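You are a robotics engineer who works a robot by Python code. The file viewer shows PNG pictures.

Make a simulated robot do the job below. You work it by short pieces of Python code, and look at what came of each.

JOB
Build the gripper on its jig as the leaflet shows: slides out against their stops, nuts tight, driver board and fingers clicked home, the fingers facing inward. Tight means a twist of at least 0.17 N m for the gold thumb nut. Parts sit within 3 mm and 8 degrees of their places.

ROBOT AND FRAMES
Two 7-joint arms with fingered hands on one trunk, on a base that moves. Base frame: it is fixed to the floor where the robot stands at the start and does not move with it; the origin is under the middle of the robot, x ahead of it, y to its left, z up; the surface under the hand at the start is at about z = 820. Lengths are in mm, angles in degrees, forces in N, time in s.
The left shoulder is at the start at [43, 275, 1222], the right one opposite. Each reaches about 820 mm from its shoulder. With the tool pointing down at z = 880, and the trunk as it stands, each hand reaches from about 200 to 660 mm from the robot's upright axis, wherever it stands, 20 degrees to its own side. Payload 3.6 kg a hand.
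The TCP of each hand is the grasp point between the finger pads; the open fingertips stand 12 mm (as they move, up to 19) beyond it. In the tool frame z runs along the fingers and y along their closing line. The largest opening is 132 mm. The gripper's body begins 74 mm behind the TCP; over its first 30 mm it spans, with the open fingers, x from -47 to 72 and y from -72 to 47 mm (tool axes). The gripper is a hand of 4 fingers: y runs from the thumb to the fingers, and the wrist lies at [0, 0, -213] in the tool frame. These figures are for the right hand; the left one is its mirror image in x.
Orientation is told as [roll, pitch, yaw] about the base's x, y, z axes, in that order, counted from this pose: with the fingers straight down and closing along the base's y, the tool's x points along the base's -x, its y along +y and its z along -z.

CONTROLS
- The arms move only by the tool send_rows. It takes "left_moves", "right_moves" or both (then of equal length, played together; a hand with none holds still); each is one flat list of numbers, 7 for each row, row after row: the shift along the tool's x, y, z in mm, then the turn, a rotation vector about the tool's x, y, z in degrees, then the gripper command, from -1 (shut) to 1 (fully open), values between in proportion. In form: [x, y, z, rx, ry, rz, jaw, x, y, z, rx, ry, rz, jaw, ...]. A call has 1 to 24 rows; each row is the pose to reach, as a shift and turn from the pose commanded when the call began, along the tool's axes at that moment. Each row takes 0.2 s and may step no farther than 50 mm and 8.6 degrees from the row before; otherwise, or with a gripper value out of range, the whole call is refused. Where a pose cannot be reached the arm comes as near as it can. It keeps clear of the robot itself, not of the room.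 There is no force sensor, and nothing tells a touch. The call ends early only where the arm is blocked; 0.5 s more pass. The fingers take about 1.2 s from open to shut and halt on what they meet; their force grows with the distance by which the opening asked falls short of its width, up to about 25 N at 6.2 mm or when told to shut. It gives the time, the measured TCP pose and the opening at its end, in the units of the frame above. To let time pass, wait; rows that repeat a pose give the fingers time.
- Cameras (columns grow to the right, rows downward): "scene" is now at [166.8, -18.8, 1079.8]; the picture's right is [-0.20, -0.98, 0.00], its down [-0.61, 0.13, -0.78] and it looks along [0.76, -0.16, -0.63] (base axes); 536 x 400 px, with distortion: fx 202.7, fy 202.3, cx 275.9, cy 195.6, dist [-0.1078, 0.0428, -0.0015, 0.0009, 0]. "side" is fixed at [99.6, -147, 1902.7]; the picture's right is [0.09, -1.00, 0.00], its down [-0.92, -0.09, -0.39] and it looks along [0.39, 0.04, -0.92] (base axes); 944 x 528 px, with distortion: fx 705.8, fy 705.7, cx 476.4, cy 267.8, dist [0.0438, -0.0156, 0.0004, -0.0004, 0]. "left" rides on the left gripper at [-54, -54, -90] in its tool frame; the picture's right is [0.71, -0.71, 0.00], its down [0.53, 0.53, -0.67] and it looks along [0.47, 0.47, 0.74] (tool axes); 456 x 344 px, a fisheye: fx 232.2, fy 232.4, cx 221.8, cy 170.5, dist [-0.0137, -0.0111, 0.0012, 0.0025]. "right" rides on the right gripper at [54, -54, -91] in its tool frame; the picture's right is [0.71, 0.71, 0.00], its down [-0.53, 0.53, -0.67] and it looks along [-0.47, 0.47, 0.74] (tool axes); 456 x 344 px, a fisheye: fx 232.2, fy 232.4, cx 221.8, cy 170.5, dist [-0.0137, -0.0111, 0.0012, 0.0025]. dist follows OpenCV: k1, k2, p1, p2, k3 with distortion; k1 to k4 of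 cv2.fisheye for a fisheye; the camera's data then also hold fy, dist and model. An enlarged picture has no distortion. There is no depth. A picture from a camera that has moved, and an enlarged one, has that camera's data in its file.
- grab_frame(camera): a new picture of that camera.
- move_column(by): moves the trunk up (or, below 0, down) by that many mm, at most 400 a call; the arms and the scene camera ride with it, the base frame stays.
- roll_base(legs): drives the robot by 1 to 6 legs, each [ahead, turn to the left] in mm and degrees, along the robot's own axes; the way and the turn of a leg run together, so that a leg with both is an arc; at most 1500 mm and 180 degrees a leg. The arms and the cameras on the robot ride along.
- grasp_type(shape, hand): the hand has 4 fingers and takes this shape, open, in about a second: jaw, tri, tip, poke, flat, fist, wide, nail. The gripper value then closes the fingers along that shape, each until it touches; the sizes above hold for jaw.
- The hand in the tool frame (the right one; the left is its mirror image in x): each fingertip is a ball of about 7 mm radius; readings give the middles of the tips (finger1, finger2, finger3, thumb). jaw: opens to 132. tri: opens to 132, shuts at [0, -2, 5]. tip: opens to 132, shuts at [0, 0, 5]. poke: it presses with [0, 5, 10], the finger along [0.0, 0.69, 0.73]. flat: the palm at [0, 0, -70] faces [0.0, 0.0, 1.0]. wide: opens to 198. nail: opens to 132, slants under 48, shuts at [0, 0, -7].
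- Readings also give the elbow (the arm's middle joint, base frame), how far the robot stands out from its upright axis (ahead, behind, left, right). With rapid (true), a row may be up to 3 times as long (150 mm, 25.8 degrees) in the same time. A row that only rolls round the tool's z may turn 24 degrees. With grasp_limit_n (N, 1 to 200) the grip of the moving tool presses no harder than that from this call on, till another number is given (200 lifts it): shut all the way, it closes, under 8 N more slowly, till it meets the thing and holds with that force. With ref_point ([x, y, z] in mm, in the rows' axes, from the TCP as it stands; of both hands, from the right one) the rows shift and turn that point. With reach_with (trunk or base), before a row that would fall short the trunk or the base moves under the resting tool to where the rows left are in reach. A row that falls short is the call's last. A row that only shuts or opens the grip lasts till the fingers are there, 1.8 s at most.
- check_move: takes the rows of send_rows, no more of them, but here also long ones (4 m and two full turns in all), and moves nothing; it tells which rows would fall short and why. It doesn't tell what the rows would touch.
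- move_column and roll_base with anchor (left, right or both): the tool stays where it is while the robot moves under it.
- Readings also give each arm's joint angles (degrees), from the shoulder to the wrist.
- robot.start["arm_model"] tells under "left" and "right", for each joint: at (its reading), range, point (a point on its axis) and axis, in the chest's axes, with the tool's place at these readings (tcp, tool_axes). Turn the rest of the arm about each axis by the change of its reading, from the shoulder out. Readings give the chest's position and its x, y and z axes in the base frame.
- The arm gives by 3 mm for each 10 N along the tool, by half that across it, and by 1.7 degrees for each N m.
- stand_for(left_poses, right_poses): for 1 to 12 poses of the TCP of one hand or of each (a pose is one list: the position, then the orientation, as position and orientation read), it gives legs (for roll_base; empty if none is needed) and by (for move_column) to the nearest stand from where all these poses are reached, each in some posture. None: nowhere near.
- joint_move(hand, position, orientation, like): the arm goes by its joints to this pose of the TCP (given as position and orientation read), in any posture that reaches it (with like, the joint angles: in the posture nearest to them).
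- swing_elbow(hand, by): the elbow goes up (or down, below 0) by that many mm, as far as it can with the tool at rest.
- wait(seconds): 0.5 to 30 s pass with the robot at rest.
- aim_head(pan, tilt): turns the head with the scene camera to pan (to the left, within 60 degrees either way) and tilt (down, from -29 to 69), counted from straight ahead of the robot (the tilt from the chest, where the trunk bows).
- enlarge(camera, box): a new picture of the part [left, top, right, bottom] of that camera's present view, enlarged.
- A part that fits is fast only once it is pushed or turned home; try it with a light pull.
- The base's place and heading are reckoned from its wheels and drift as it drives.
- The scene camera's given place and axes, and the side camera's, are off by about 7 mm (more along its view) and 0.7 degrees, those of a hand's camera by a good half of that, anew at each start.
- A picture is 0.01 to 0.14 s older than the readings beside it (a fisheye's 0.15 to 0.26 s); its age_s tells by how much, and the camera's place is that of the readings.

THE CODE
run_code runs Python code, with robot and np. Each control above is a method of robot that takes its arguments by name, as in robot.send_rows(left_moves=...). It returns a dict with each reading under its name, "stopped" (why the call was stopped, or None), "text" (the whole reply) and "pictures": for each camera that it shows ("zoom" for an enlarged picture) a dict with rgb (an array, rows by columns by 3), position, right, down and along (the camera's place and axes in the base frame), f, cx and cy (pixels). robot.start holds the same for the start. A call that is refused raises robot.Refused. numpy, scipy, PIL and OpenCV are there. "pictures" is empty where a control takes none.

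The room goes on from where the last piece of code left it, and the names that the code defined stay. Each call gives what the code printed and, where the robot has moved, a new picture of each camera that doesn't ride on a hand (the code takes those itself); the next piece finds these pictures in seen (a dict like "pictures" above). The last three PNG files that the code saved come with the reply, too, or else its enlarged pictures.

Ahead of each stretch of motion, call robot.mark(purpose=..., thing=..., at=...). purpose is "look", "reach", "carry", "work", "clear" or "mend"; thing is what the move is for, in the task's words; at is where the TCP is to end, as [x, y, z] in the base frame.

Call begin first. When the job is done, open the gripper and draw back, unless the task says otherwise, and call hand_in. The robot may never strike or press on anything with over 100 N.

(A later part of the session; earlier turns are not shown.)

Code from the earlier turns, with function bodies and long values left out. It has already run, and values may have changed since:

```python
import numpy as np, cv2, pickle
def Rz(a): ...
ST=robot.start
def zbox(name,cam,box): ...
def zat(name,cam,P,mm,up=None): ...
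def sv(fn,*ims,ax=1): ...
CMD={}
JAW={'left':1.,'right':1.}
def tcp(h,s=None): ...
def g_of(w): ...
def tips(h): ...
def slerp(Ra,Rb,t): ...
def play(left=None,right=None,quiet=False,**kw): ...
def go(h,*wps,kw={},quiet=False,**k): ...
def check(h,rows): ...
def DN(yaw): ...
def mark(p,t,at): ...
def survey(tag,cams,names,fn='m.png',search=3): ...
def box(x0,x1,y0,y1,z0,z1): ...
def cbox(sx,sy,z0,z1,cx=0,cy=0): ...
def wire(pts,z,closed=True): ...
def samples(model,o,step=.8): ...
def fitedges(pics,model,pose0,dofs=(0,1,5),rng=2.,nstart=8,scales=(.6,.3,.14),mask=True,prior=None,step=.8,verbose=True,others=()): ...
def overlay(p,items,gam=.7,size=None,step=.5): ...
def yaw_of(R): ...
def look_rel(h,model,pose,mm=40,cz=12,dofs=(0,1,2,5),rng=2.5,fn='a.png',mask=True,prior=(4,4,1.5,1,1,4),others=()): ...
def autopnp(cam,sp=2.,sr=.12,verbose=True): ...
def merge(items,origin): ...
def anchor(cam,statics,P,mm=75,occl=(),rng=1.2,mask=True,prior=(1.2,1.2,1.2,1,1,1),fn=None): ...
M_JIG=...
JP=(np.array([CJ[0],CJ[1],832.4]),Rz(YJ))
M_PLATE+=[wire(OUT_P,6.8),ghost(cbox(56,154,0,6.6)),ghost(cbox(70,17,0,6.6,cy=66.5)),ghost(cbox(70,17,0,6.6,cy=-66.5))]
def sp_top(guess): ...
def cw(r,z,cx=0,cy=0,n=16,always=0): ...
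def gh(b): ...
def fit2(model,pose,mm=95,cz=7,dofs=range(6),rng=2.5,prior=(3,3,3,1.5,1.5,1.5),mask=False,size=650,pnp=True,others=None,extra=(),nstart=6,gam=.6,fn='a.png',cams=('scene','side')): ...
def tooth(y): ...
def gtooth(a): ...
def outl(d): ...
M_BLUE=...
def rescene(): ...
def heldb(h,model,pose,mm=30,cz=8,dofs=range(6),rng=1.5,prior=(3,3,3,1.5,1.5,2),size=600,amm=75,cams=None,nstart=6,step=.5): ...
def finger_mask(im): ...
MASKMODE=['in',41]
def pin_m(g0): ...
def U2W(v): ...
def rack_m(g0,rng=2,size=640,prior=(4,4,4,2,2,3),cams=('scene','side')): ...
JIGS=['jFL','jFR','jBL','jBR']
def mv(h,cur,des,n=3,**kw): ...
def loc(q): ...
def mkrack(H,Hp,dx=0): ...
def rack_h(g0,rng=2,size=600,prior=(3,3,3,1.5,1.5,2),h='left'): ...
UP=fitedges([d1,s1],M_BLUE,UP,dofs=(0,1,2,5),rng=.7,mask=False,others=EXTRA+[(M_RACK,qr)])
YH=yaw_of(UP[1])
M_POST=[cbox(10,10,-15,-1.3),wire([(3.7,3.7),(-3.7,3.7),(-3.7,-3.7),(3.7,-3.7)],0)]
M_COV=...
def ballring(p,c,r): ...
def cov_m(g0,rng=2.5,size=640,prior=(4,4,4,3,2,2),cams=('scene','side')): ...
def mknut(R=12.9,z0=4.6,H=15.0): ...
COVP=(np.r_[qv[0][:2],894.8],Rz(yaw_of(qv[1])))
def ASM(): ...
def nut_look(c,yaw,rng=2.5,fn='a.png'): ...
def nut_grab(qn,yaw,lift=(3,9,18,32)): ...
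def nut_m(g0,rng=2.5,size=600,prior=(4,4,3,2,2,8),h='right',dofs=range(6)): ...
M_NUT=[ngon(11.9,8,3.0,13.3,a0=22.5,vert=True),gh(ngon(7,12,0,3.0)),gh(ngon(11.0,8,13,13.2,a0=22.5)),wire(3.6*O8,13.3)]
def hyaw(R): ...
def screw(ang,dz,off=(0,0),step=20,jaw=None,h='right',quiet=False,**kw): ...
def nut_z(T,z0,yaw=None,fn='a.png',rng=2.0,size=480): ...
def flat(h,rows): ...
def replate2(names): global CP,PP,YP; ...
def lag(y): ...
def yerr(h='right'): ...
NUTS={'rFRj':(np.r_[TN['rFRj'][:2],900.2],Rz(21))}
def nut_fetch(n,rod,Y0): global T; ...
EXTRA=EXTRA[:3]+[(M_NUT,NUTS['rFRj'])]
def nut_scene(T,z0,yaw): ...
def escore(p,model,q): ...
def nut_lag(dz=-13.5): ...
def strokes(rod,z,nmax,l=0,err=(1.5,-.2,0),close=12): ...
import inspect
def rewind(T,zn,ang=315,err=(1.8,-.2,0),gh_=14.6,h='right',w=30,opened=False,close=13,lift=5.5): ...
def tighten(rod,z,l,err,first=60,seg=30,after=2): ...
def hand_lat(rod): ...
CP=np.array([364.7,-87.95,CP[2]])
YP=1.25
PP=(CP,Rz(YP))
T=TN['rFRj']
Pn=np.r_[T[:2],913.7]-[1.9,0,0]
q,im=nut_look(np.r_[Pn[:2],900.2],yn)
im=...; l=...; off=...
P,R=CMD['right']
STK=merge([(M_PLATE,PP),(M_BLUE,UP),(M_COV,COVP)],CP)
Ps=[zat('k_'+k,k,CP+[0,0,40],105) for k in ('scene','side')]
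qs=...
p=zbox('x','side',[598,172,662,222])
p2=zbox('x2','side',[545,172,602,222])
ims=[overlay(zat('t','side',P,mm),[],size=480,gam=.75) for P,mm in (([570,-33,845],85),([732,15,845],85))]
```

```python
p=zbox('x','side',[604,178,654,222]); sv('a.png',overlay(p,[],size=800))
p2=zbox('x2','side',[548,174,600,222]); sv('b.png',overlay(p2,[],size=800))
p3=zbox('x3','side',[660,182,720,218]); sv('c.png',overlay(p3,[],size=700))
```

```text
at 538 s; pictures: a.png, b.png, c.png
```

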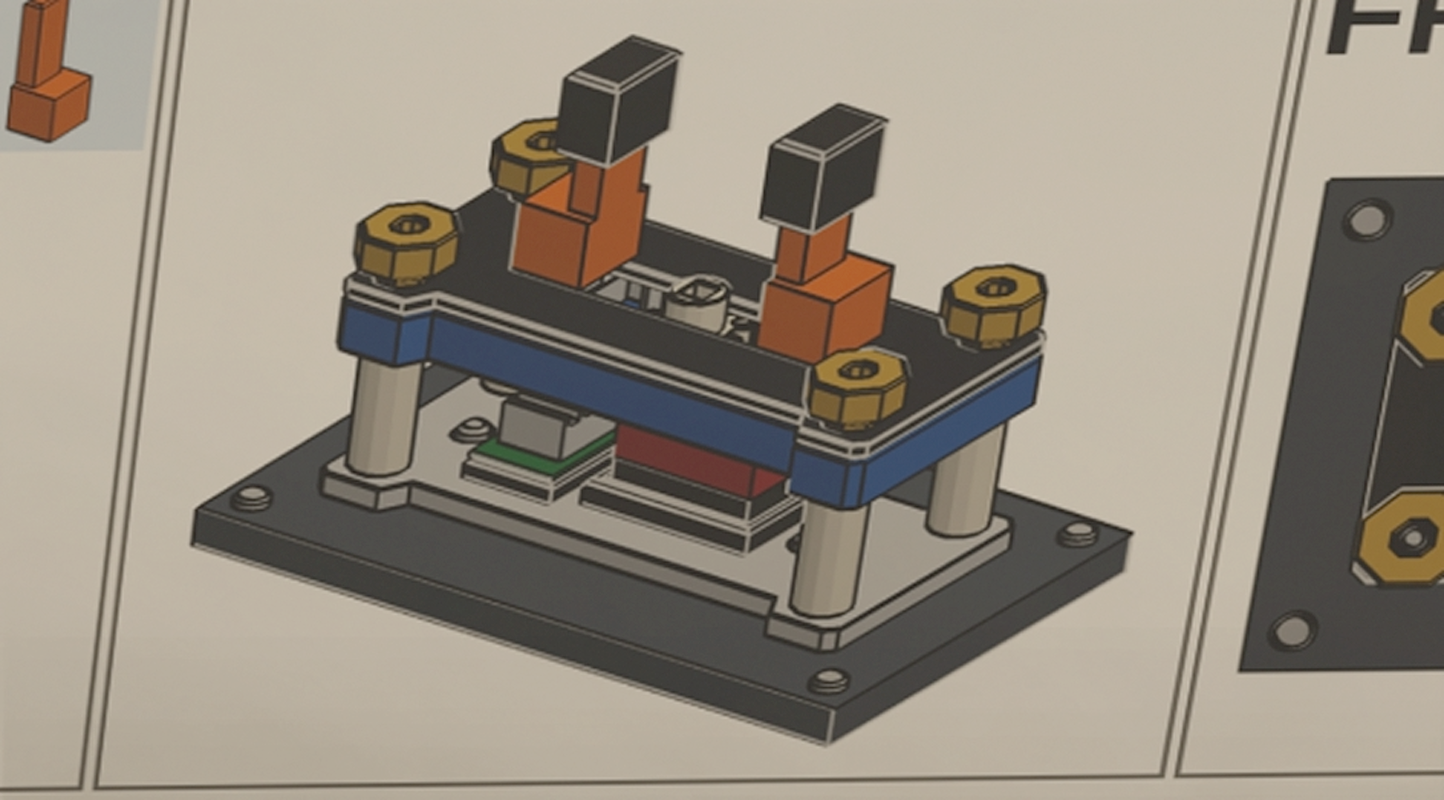

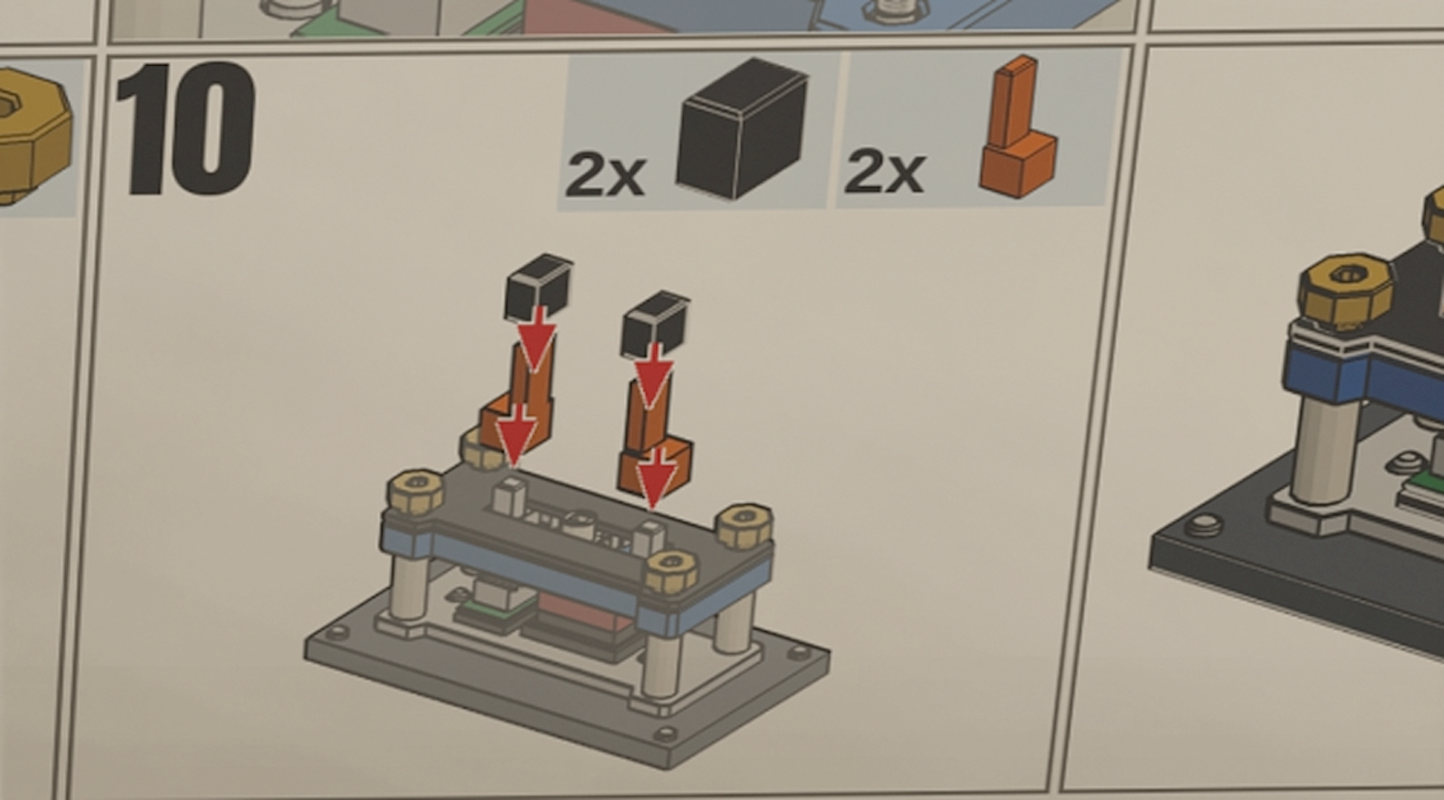

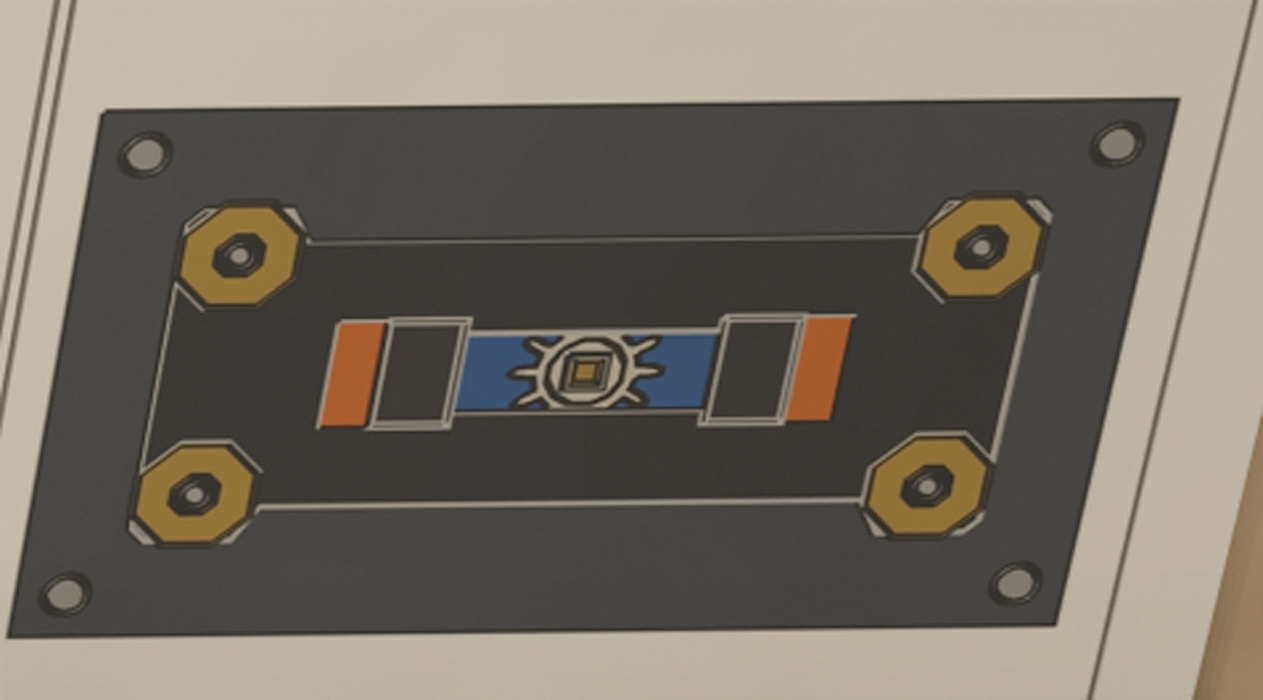

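```python
def mk_fing(bx=22,by=20,bz=20.5,H=60,lx=16,ly=8,seam=13.5):
    return merge([(m,(np.zeros(3),np.eye(3))) for m in ()],np.zeros(3)) if False else None
print(type(M_NUT), type(cbox(1,1,0,1)), M_POST if len(str(M_POST))<900 else str(M_POST)[:900])
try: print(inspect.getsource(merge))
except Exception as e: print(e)
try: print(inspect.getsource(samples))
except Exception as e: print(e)
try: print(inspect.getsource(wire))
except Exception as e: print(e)
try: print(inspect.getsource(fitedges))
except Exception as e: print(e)
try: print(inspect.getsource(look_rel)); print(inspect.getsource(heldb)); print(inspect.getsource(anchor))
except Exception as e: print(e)
```

```text
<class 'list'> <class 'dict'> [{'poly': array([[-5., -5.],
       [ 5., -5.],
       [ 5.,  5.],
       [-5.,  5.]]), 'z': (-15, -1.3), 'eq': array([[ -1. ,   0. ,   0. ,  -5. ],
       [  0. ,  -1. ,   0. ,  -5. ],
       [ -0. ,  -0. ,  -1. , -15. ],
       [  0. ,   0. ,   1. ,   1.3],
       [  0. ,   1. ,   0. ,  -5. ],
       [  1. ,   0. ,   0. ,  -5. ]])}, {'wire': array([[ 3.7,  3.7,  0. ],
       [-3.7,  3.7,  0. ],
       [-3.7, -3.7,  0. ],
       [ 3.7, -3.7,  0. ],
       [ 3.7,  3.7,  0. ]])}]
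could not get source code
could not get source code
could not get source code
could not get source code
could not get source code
at 538 s; pictures: none, as the robot has not moved
```

```python
def mk_fing(bx=22,by=20,bz=20.5,H=60,lx=16,ly=8,seam=13.5,ch=1.0):
    return [cbox(bx,by,0,seam),cbox(bx,by,seam,bz),box(-lx/2,lx/2,-by/2,-by/2+ly,bz,H-ch),wire([(-lx/2+ch,-by/2+ch),(lx/2-ch,-by/2+ch),(lx/2-ch,-by/2+ly-ch),(-lx/2+ch,-by/2+ly-ch)],H)]
def mk_pad(sx=23,sy=15,H=23,ch=1.0):
    return [cbox(sx,sy,0,H-ch),wire([(-sx/2+ch,-sy/2+ch),(sx/2-ch,-sy/2+ch),(sx/2-ch,sy/2-ch),(-sx/2+ch,sy/2-ch)],H)]
M_FING=mk_fing(); M_PAD=mk_pad(); MASKMODE[:]=['all',0]
def fitsmall(M,c,yaw,mm,cz,rng=4,dofs=(0,1,2,5),cams=('scene','side'),prior=(8,8,1.5,1,1,15),size=520,gam=.6,nstart=12):
    Ps=[zat('f_'+k,k,np.array(c,float)+[0,0,cz],mm*(1.3 if k=='side' else 1)) for k in cams]
    q=fitedges(Ps,M,(np.array(c,float),Rz(yaw)),dofs=dofs,rng=rng,prior=prior,step=.6,nstart=nstart)
    ims=[overlay(p,[(M,q)],gam=gam,size=size,step=.9) for p in Ps]; w=int(size*.95)
    return q,[i[:,max(0,(i.shape[1]-w)//2):(i.shape[1]+w)//2] for i in ims],Ps
FB,i1,PsF=fitsmall(M_FING,[591,-11,820],2,46,28,size=700)
PB,i2,PsP=fitsmall(M_PAD,[547,-56,820],70,30,11)
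PA,i3,_=fitsmall(M_PAD,[725,-24,820],-28,30,11)
sv('a.png',*i1); sv('b.png',*i2); sv('c.png',*i3)
```

```text
edgefit [590.88 -10.28 820.21] rpy [0.   0.   3.16] moved [-0.12  0.72  0.21  0.    0.    1.16] [np.float64(3.29), np.float64(2.37)] [823, 734]
edgefit [546.57 -56.08 820.71] rpy [ 0.    0.   73.45] moved [-0.43 -0.08  0.71  0.    0.    3.45] [np.float64(3.57), np.float64(2.62)] [411, 411]
edgefit [716.85 -27.36 820.37] rpy [  0.     0.   -24.75] moved [-8.15 -3.36  0.37  0.    0.    3.25] [np.float64(3.11), np.float64(2.67)] [410, 411]
at 538 s; pictures: a.png, b.png, c.png
```

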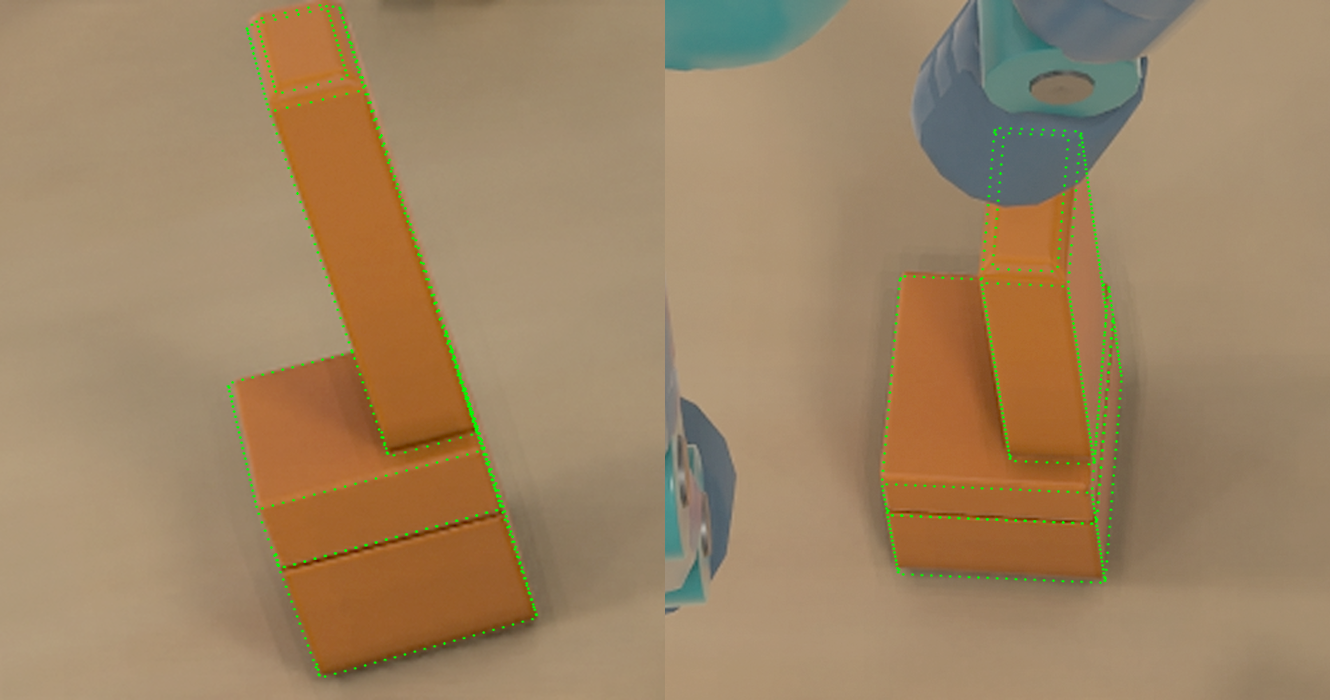

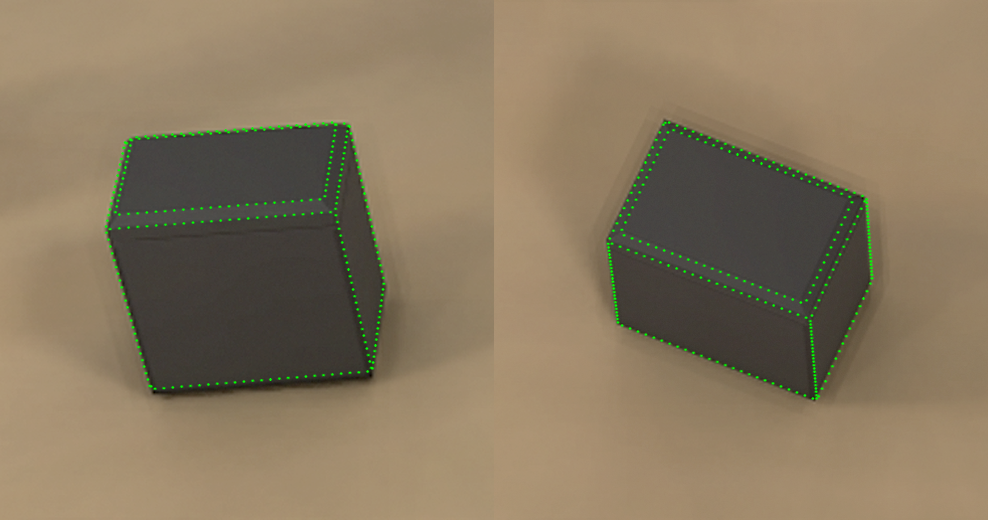

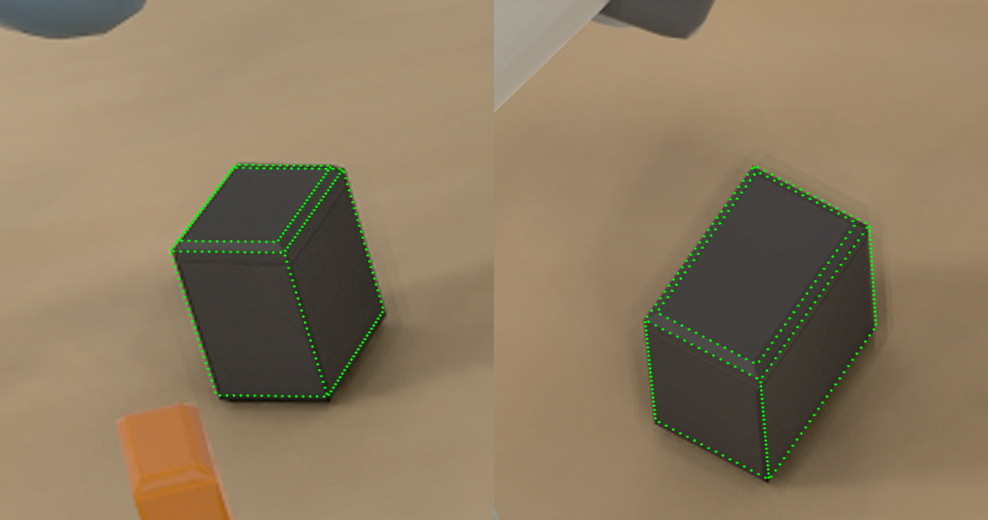

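```python
def restack(fn=None,cams=('scene','side'),others=()):
    """rigid re-fit of the whole stack (x,y,yaw)"""
    global CP,YP,PP,UP,YH,COVP,EXTRA,NUTS
    MASKMODE[:]=['all',0]
    S=merge([(M_PLATE,PP),(M_BLUE,UP),(M_COV,COVP)]+[(M_NUT,NUTS[k]) for k in NUTS],CP)
    Ps=[zat('k_'+k,k,CP+[0,0,40],105) for k in cams]
    qs=fitedges(Ps,S,(CP,np.eye(3)),dofs=(0,1,5),rng=1.5,prior=(3,3,3,3,3,3),others=[(M_JIG,JP)]+list(others),step=1,nstart=4)
    c0=CP.copy(); f=lambda p:(qs[0]+qs[1]@(p[0]-c0),qs[1]@p[1])
    PP=f(PP); UP=f(UP); COVP=f(COVP); EXTRA=[(m,f(p)) for m,p in EXTRA]; NUTS={k:f(v) for k,v in NUTS.items()}
    CP=PP[0]; YP=yaw_of(PP[1]); YH=yaw_of(UP[1]); print('CP',CP,'YP %.2f'%YP,'UP',UP[0],'YH %.2f'%YH)
    if fn: sv(fn,*[overlay(p,[(merge(ASM(),CP),(CP,np.eye(3)))],gam=.6,size=560,step=1.5) for p in Ps])
NUTS['rFRj']=(NUTS['rFRj'][0],Rz(2)); EXTRA=[e for e in EXTRA if e[0] is not M_NUT]+[(M_NUT,NUTS[k]) for k in NUTS]; print(len(EXTRA))
restack()
POST={}; ims=[]
for k,s in (('L',1),('R',-1)):
    c=UP[0]+UP[1]@[0,s*36.6,0]; c[2]=912.3
    Ps=[zat('f_'+n,n,c+[0,0,-4],18*(1.4 if n=='side' else 1)) for n in ('scene','side')]
    q=fitedges(Ps,M_POST,(c,Rz(YH)),dofs=(0,1,2),rng=1.5,prior=(2,2,1,1,1,1),others=[(M_COV,COVP)],step=.4,nstart=8); POST[k]=q
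    print(k,UP[1].T@(q[0]-UP[0])); ims+=[overlay(p,[(M_POST,q),(M_COV,COVP)],gam=.6,size=330,step=.6) for p in Ps]
sv('a.png',*ims)
print(ST['left_joint_angles'] if 'left_joint_angles' in ST else ST.keys())
for y in (93.2,3.2,-86.8):
    print(y); check('left',[(FB[0]+[0,0,80],DN(y),0),(FB[0]+[0,0,18.5],DN(y),0),(FB[0]+[-30,0,150],DN(y),0),(POST['L'][0]+[0,0,50],DN(y-1.8),0),(POST['L'][0]+[0,0,0],DN(y-1.8),0)])
```

```text
7
edgefit [363.99 -88.51 832.65] rpy [0.   0.   0.15] moved [-0.71 -0.56  0.    0.    0.    0.15] [np.float64(3.06), np.float64(3.41)] [2003, 2322]
CP [363.99 -88.51 832.65] YP 1.40 UP [364.48 -89.3  878.5 ] YH 1.54
edgefit [362.84 -52.98 911.76] rpy [0.   0.   1.54] moved [-0.66 -0.27 -0.54  0.    0.    0.  ] [np.float64(5.29), np.float64(3.83)] [304, 329]
L [-0.66 36.35 33.26]
edgefit [ 365.75 -125.09  911.61] rpy [0.   0.   1.54] moved [ 0.28  0.79 -0.69  0.    0.    0.  ] [np.float64(4.85), np.float64(4.95)] [299, 267]
R [  0.3  -35.82  33.11]
dict_keys(['stopped', 'text', 't', 'left_position', 'left_orientation', 'left_grip_width', 'left_shape', 'left_fingertips', 'left_joint angles', 'left_elbow', 'right_position', 'right_orientation', 'right_grip_width', 'right_shape', 'right_fingertips', 'right_joint angles', 'right_elbow', "right joints allow a turn about the tool's z of", 'trunk travel left (down, up)', 'robot x, y, heading', 'stands out', 'chest position', 'chest axes', 'head pan, tilt'])
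93.2
left 5 rows: every row is in reach
3.2
left 5 rows: every row is in reach
-86.8
left 5 rows: every row is in reach
at 538 s; pictures: scene, side
```

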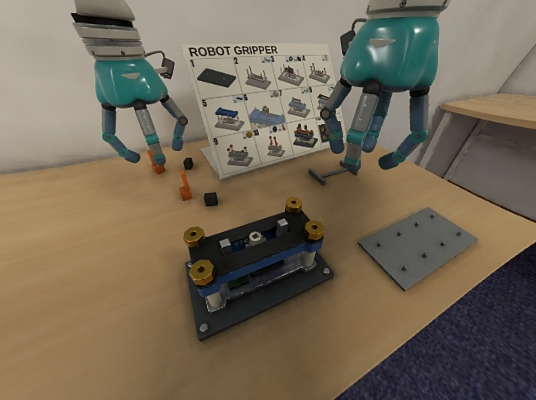

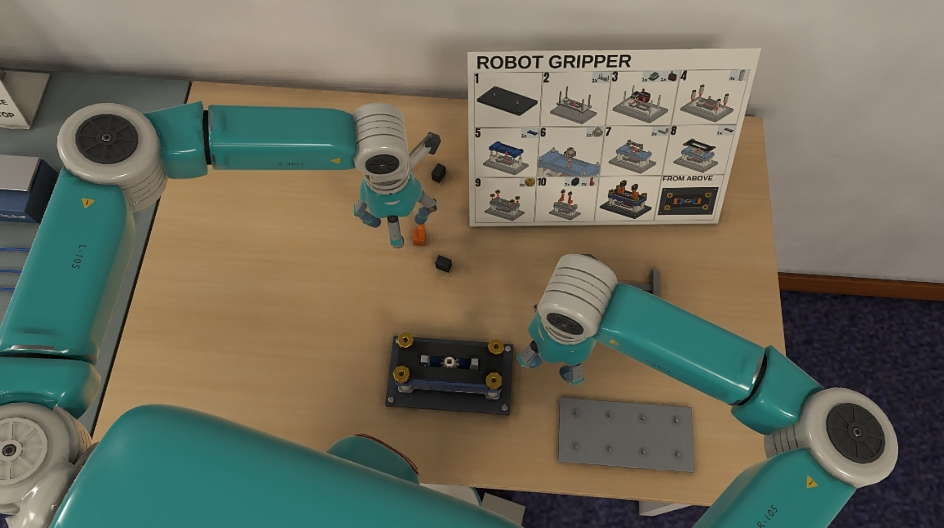

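```python
sv('c.png',*[i[:,max(0,(i.shape[1]-440)//2):(i.shape[1]+440)//2] for i in ims])
c=FB[0].copy(); c[2]=820; yf=yaw_of(FB[1]); mark('reach','finger',c+[0,0,18.5])
go('left',(c+[-1,0,88],DN(yf+90),g_of(42)),(c+[-1,0,42],DN(yf+90),g_of(42)),v=30,w=8.3,blend=10)
q,im=look_rel('left',M_FING,(c+[-1,0,0],FB[1]),mm=45,cz=22,dofs=(0,1,2,5),rng=3,prior=(4,4,1.5,1,1,4),fn='a.png'); print(q[0]-c,yaw_of(q[1]))
```

```text
left t=540.5 P [590.3  -8.9 860.4] o [ 0.1  0.  93.1] meas-cmd [ 0.42  1.38 -1.6 ] [-0.01  0.1  -0.06] w 41.5 q [ 80  25 -91  64 -88  69  70]
edgefit [591.03 -10.66 820.99] rpy [0.   0.   1.94] moved [ 1.15 -0.38  0.99  0.    0.   -1.22] [np.float64(2.92)] [585]
[ 0.15 -0.38  0.99] 1.9374859320904732
at 541 s; pictures: scene, side, c.png, a.png
```

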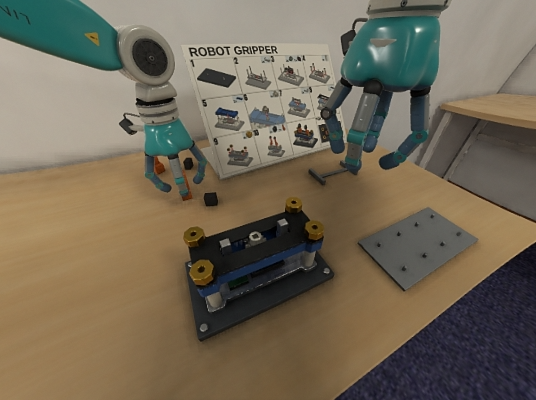

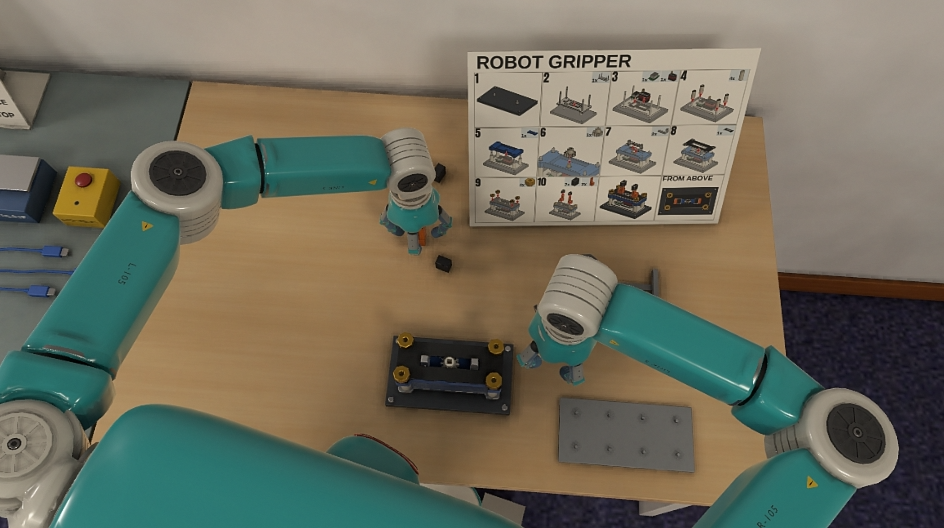

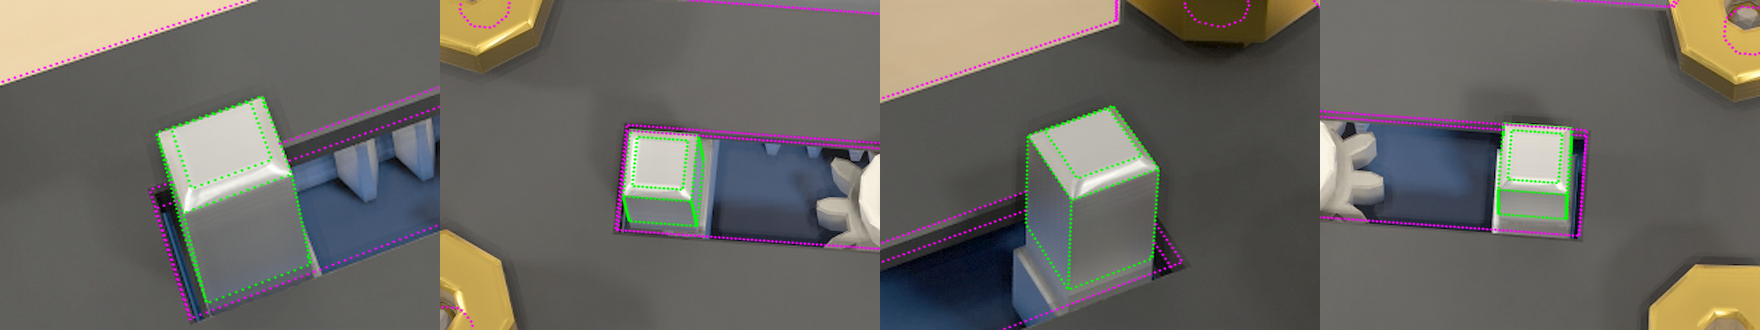

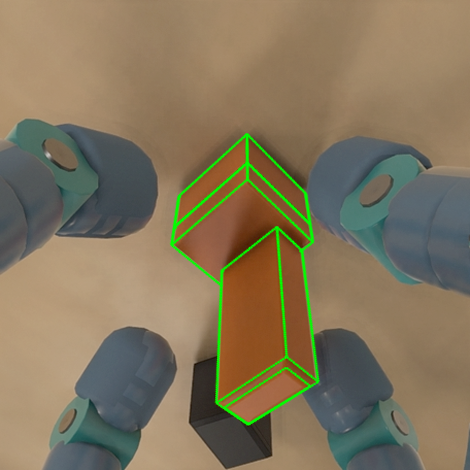

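```python
yf=2.5; c=q[0].copy()
go('left',(c+[0,0,18.3],DN(yf+90),g_of(32)),n=3,quiet=True)
play(left=[(*CMD['left'],g_of(12))]*2,quiet=True,grasp_limit_n=200); print(tips('left').round(1).tolist(),ST['left_grip_width'])
P,R=CMD['left']; mark('carry','finger',POST['L'][0]+[0,0,25])
play(left=[(P+[0,0,z],R,JAW['left']) for z in (3,9,18,32)],quiet=True)
q2,im=look_rel('left',M_FING,(c+[0,0,32],Rz(yf)),mm=45,cz=26,dofs=range(6),rng=1.5,prior=(2,2,1.5,3,3,4),fn='a.png'); off=q2[0]-CMD['left'][0]; print(off,ST['left_grip_width'],tips('left').round(1).tolist())
q3,i1,_=fitsmall(M_FING,tcp('left')[0]+off,yf,46,28,rng=2,dofs=range(6),prior=(4,4,3,3,3,4),cams=('scene',),size=600); sv('b.png',*i1)
```

```text
[[-13.6, 0.2, 4.7], [-0.4, 14.4, 5.5], [13.5, -0.5, 3.9], [0.1, -13.7, 4.3]] 18.7
edgefit [591.7   -9.95 855.58] rpy [ 1.3 -1.9  2.6] moved [ 0.67  0.71  2.59  1.38 -1.84  0.12] [np.float64(3.02)] [437]
[  0.67   0.71 -15.71] 18.7 [[-13.6, 0.2, 4.7], [-0.4, 14.4, 5.5], [13.5, -0.5, 3.9], [0.1, -13.7, 4.3]]
edgefit [587.64 -10.64 854.52] rpy [0.68 8.92 3.32] moved [-2.64 -1.45 -1.36  0.23  8.94  0.77] [np.float64(3.35)] [702]
at 544 s; pictures: scene, side, a.png, b.png
```

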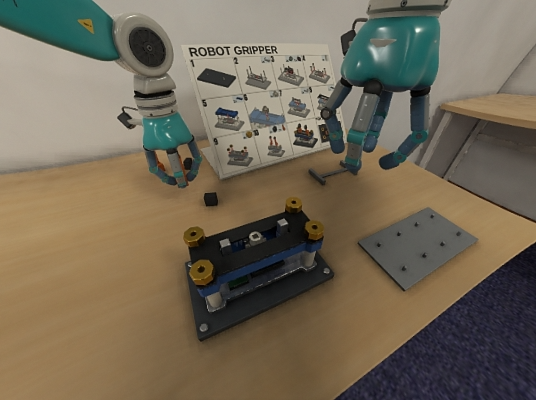

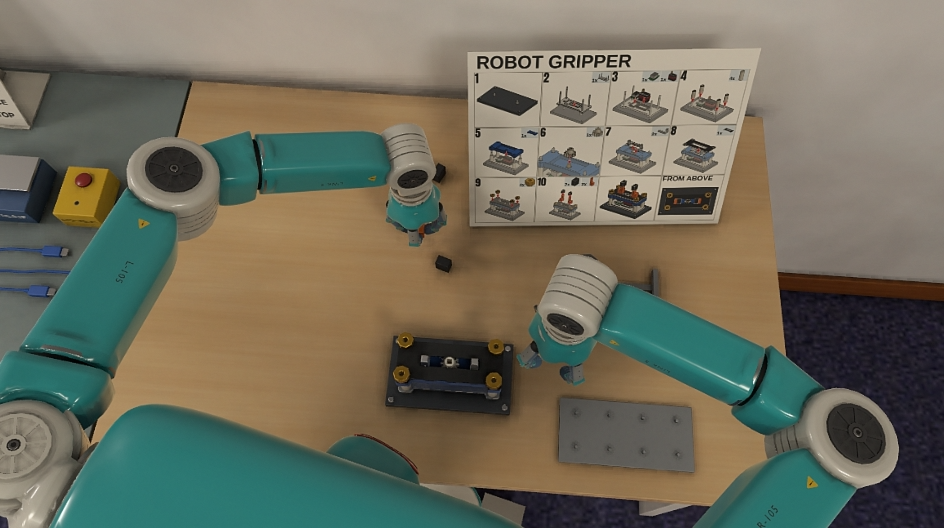

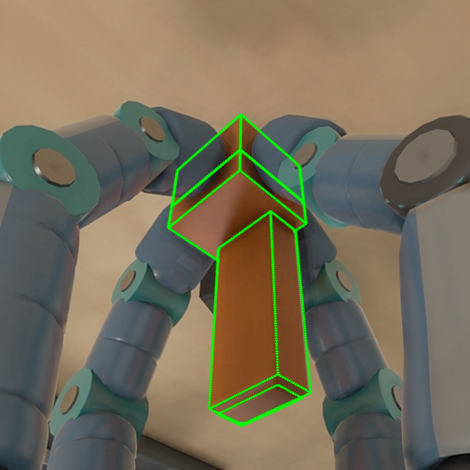

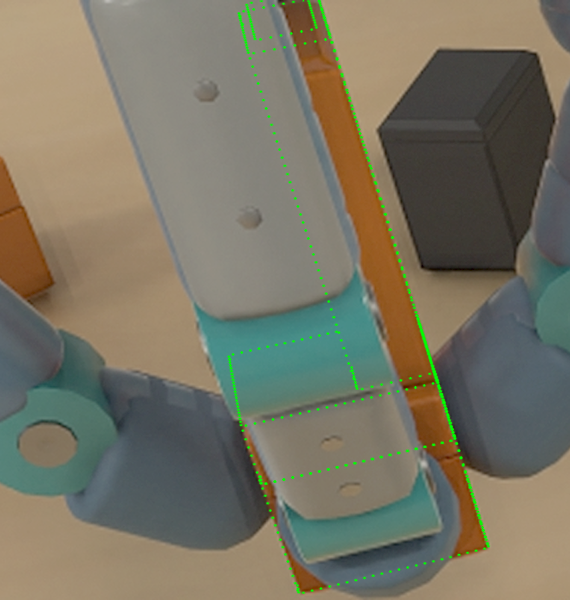

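```python
P,R=CMD['left']; DES=(POST['L'][0]+[0,0,9],Rz(YH)); Q=DES[1]@q2[1].T; Rn=Q@R; Pn=DES[0]-Q@off-[1,0,0]
go('left',([575,-14,945],slerp(R,Rn,.3) if True else R),(Pn+[18,2,20],Rn),(Pn,Rn),v=38,blend=25)
g0=(tcp('left')[0]+Q@off,DES[1])
MASKMODE[:]=['all',0]
qa,im=look_rel('left',M_FING,(CMD['left'][0]+Q@off,DES[1]),mm=45,cz=20,dofs=range(6),rng=1.5,prior=(2,2,1.5,3,3,4),fn=None); print(qa[0]-CMD['left'][0])
ims=[overlay(zat('k_'+k,k,POST['L'][0]+[0,0,22],48),[(M_FING,g0),(M_POST,POST['L'])],gam=.6,size=560,step=1) for k in ('scene','right','left')]
sv('a.png',*[i[:,max(0,(i.shape[1]-560)//2):(i.shape[1]+560)//2] for i in ims])
```

```text
left t=546.6 P [361.3 -53.  937.2] o [ 1.9  1.5 91.2] meas-cmd [-0.37  0.31  0.7 ] [-0.2   0.   -0.24] w 19.2 q [ 90  26 -90 111 -93  71 116]
edgefit [361.65 -53.05 920.79] rpy [ 0.62 -0.73  2.27] moved [-0.19 -0.06  0.03  0.65 -0.71  0.73] [np.float64(3.62)] [436]
[ -0.02   0.26 -15.71]
at 547 s; pictures: scene, side, a.png
```

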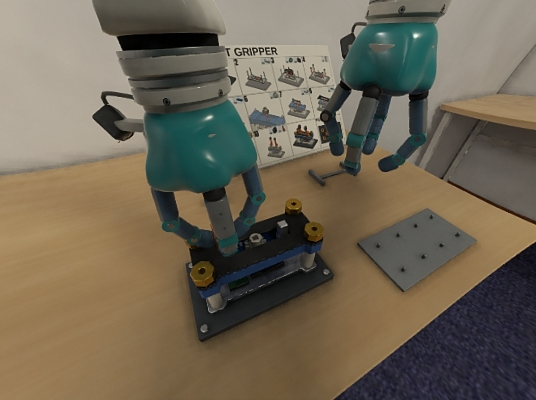

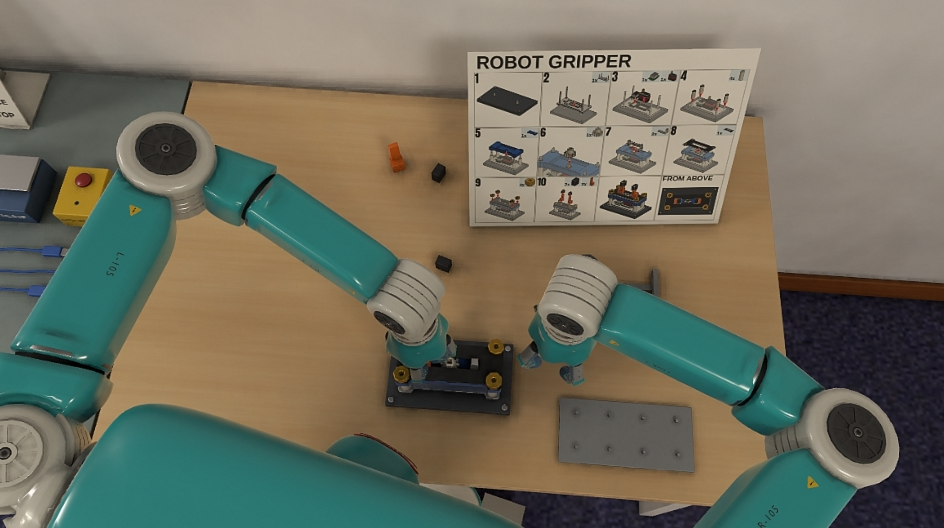

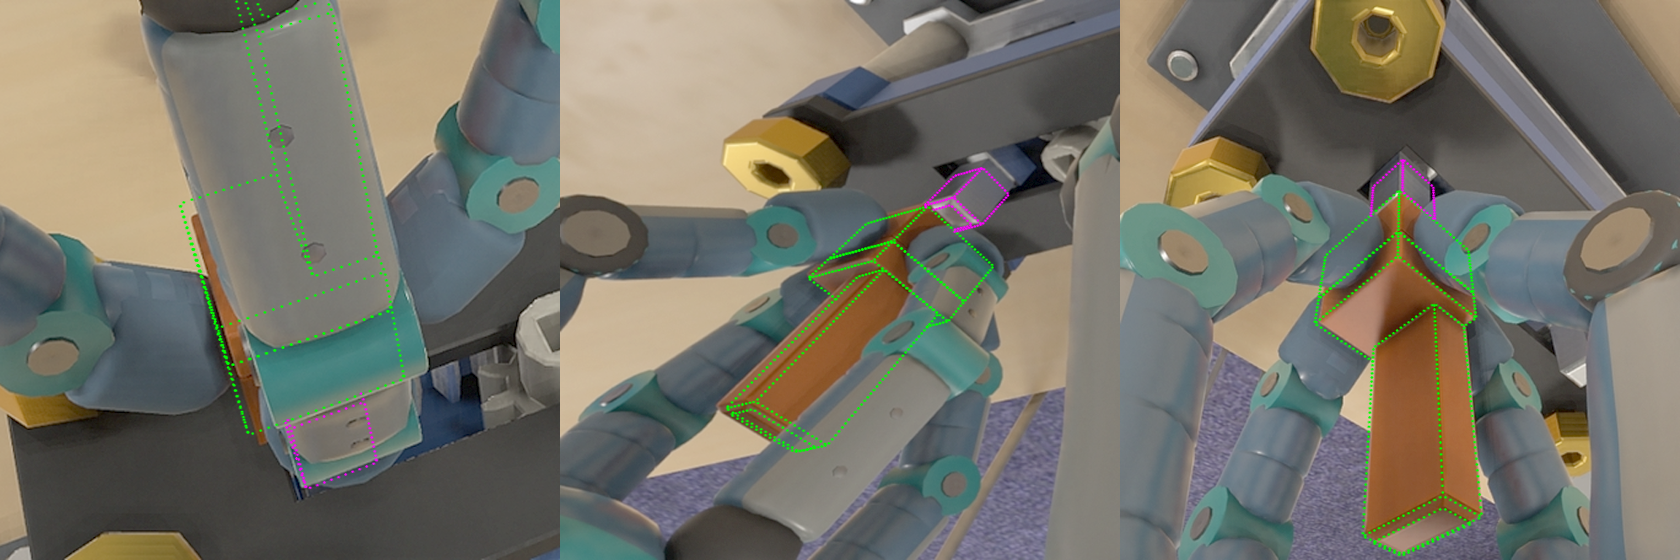

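```python
print([(len(m),p[0].round(1)) for m,p in EXTRA])
EXTRA=[e for e in EXTRA if e[0] is not M_POST]+[(M_POST,POST['L']),(M_POST,POST['R'])]
def meas3(model,g0,cz=22,mm=40,cams=('scene','right','left'),hands=('right','left'),dofs=range(6),prior=(3,3,3,2,2,2),rng=2,amm=75,size=560,show_anchor=True,extra_occl=()):
    MASKMODE[:]=['all',0]
    survey('s',['scene'],JIGS,search=1.5,fn=None); autopnp('scene',verbose=False)
    for h,fn in zip(hands,('b.png','c.png')):
        anchor(h,ASM(),np.r_[g0[0][:2]*.6+CP[:2]*.4,900],mm=amm,occl=[(model,g0)]+list(extra_occl),mask=True,rng=2.5,prior=(3,3,3,.7,.7,.7),fn=fn if show_anchor else None)
    Ps=[zat('k_'+k,k,g0[0]+[0,0,cz],mm) for k in cams]
    q=fitedges(Ps,model,g0,dofs=dofs,rng=rng,prior=prior,others=ASM(),step=.5,nstart=8)
    ims=[overlay(p,[(model,q),(merge(ASM(),CP),(CP,np.eye(3)))],gam=.6,size=size,step=.9) for p in Ps]
    sv('a.png',*[i[:,max(0,(i.shape[1]-size)//2):(i.shape[1]+size)//2] for i in ims]); return q
q=meas3(M_FING,(g0[0]+[0,-1,-.5],qa[1])); print(q[0]-POST['L'][0])
```

```text
[(15, array([364.7, -89.5, 882.7])), (10, array([363.5, -52.7, 883.9])), (10, array([ 365.2, -126. ,  883.2])), (4, array([ 340.9, -155.3,  900.2])), (4, array([387.4, -22. , 900.2])), (4, array([337.4, -23.3, 900.2])), (4, array([ 390.9, -154. ,  900.2]))]
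anchor right shift [-1.42  0.91 -1.62] ('true-cmd', array([ 1.08,  0.95, -3.45]))
anchor left shift [0.97 0.06 1.47] ('true-cmd', array([ 0.71, -0.3 ,  1.86]))
edgefit [362.15 -53.27 921.93] rpy [0.13 0.13 1.3 ] moved [ 0.67  0.4   0.97 -0.52  0.84 -0.97] [np.float64(2.53), np.float64(1.97), np.float64(3.17)] [706, 685, 727]
[-0.7  -0.29 10.17]
at 547 s; pictures: b.png, c.png, a.png
```

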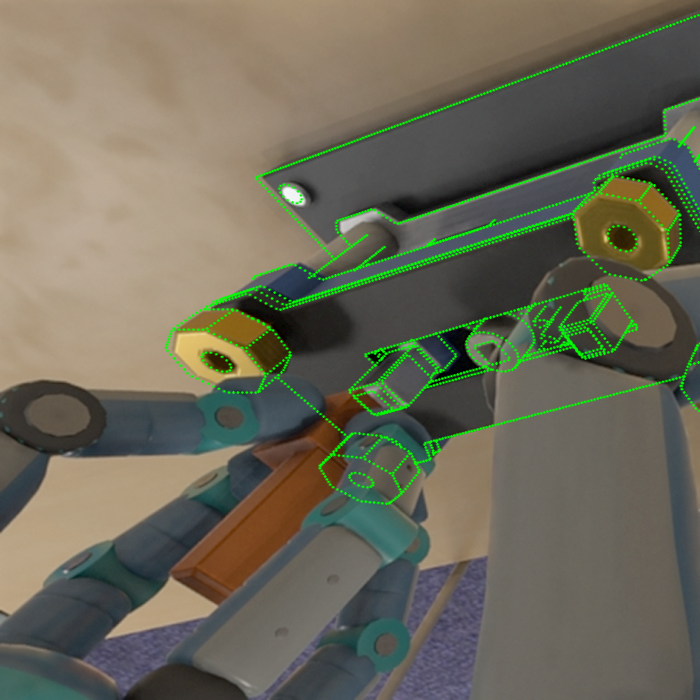

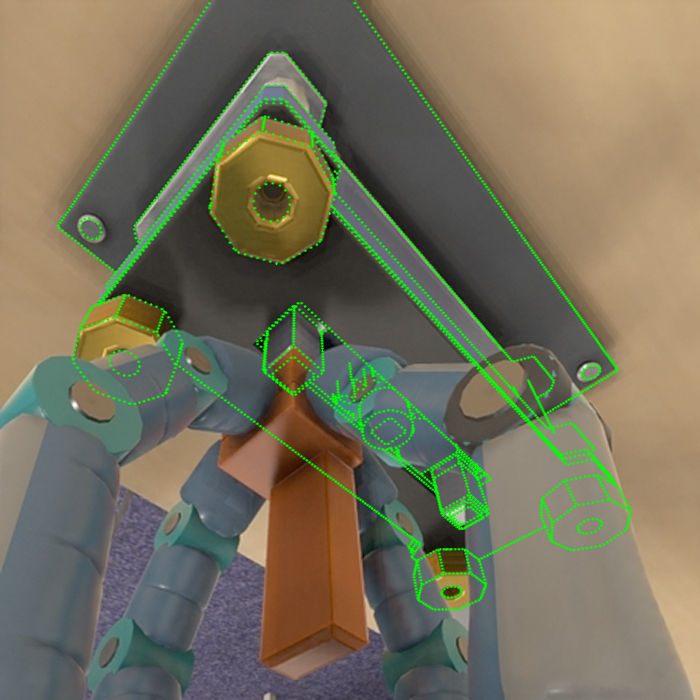

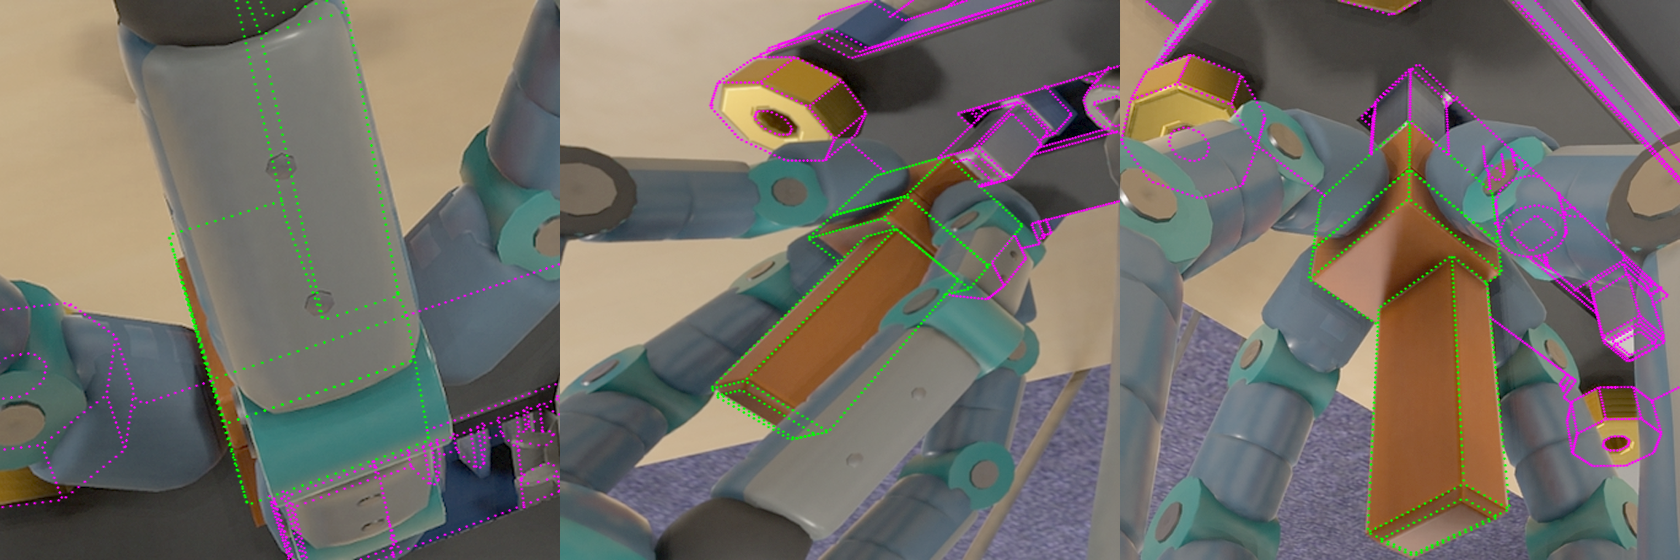

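```python
def relfit(model,q,tm,tq,cams=('right','left'),mm=22,cz=2,size=620,dofs=(0,1,2,5),fn='a.png',tothers=()):
    Ps=[zat('k_'+k,k,tq[0]*.5+q[0]*.5+[0,0,cz],mm) for k in cams]
    t=fitedges(Ps,tm,tq,dofs=(0,1,2),rng=1.2,prior=(1.5,1.5,1.5,1,1,1),others=[(model,q),(M_COV,COVP)]+list(tothers),step=.3,nstart=6)
    m=fitedges(Ps,model,q,dofs=dofs,rng=1.2,prior=(1.5,1.5,1.5,1,1,1),others=[(tm,t)],step=.3,nstart=6)
    ims=[overlay(p,[(model,m),(tm,t)],gam=.6,size=size,step=.7) for p in Ps]
    if fn: sv(fn,*[i[:,max(0,(i.shape[1]-size)//2):(i.shape[1]+size)//2] for i in ims])
    print('rel',m[0]-t[0]); return m,t
m,t=relfit(M_FING,q,M_POST,POST['L'])
p=zat('k_scene','scene',q[0]+[0,8,8],22); sv('b.png',overlay(p,[(M_FING,q),(merge(ASM(),CP),(CP,np.eye(3)))],gam=.6,size=620,step=.7))
```

```text
edgefit [362.53 -53.2  911.03] rpy [0.   0.   1.54] moved [-0.31 -0.22 -0.74  0.    0.    0.  ] [np.float64(3.02), np.float64(3.93)] [370, 195]
edgefit [361.99 -53.81 921.48] rpy [0.13 0.13 1.08] moved [-0.16 -0.53 -0.45  0.    0.   -0.22] [np.float64(2.38), np.float64(3.04)] [609, 567]
rel [-0.54 -0.61 10.45]
at 547 s; pictures: a.png, b.png
```

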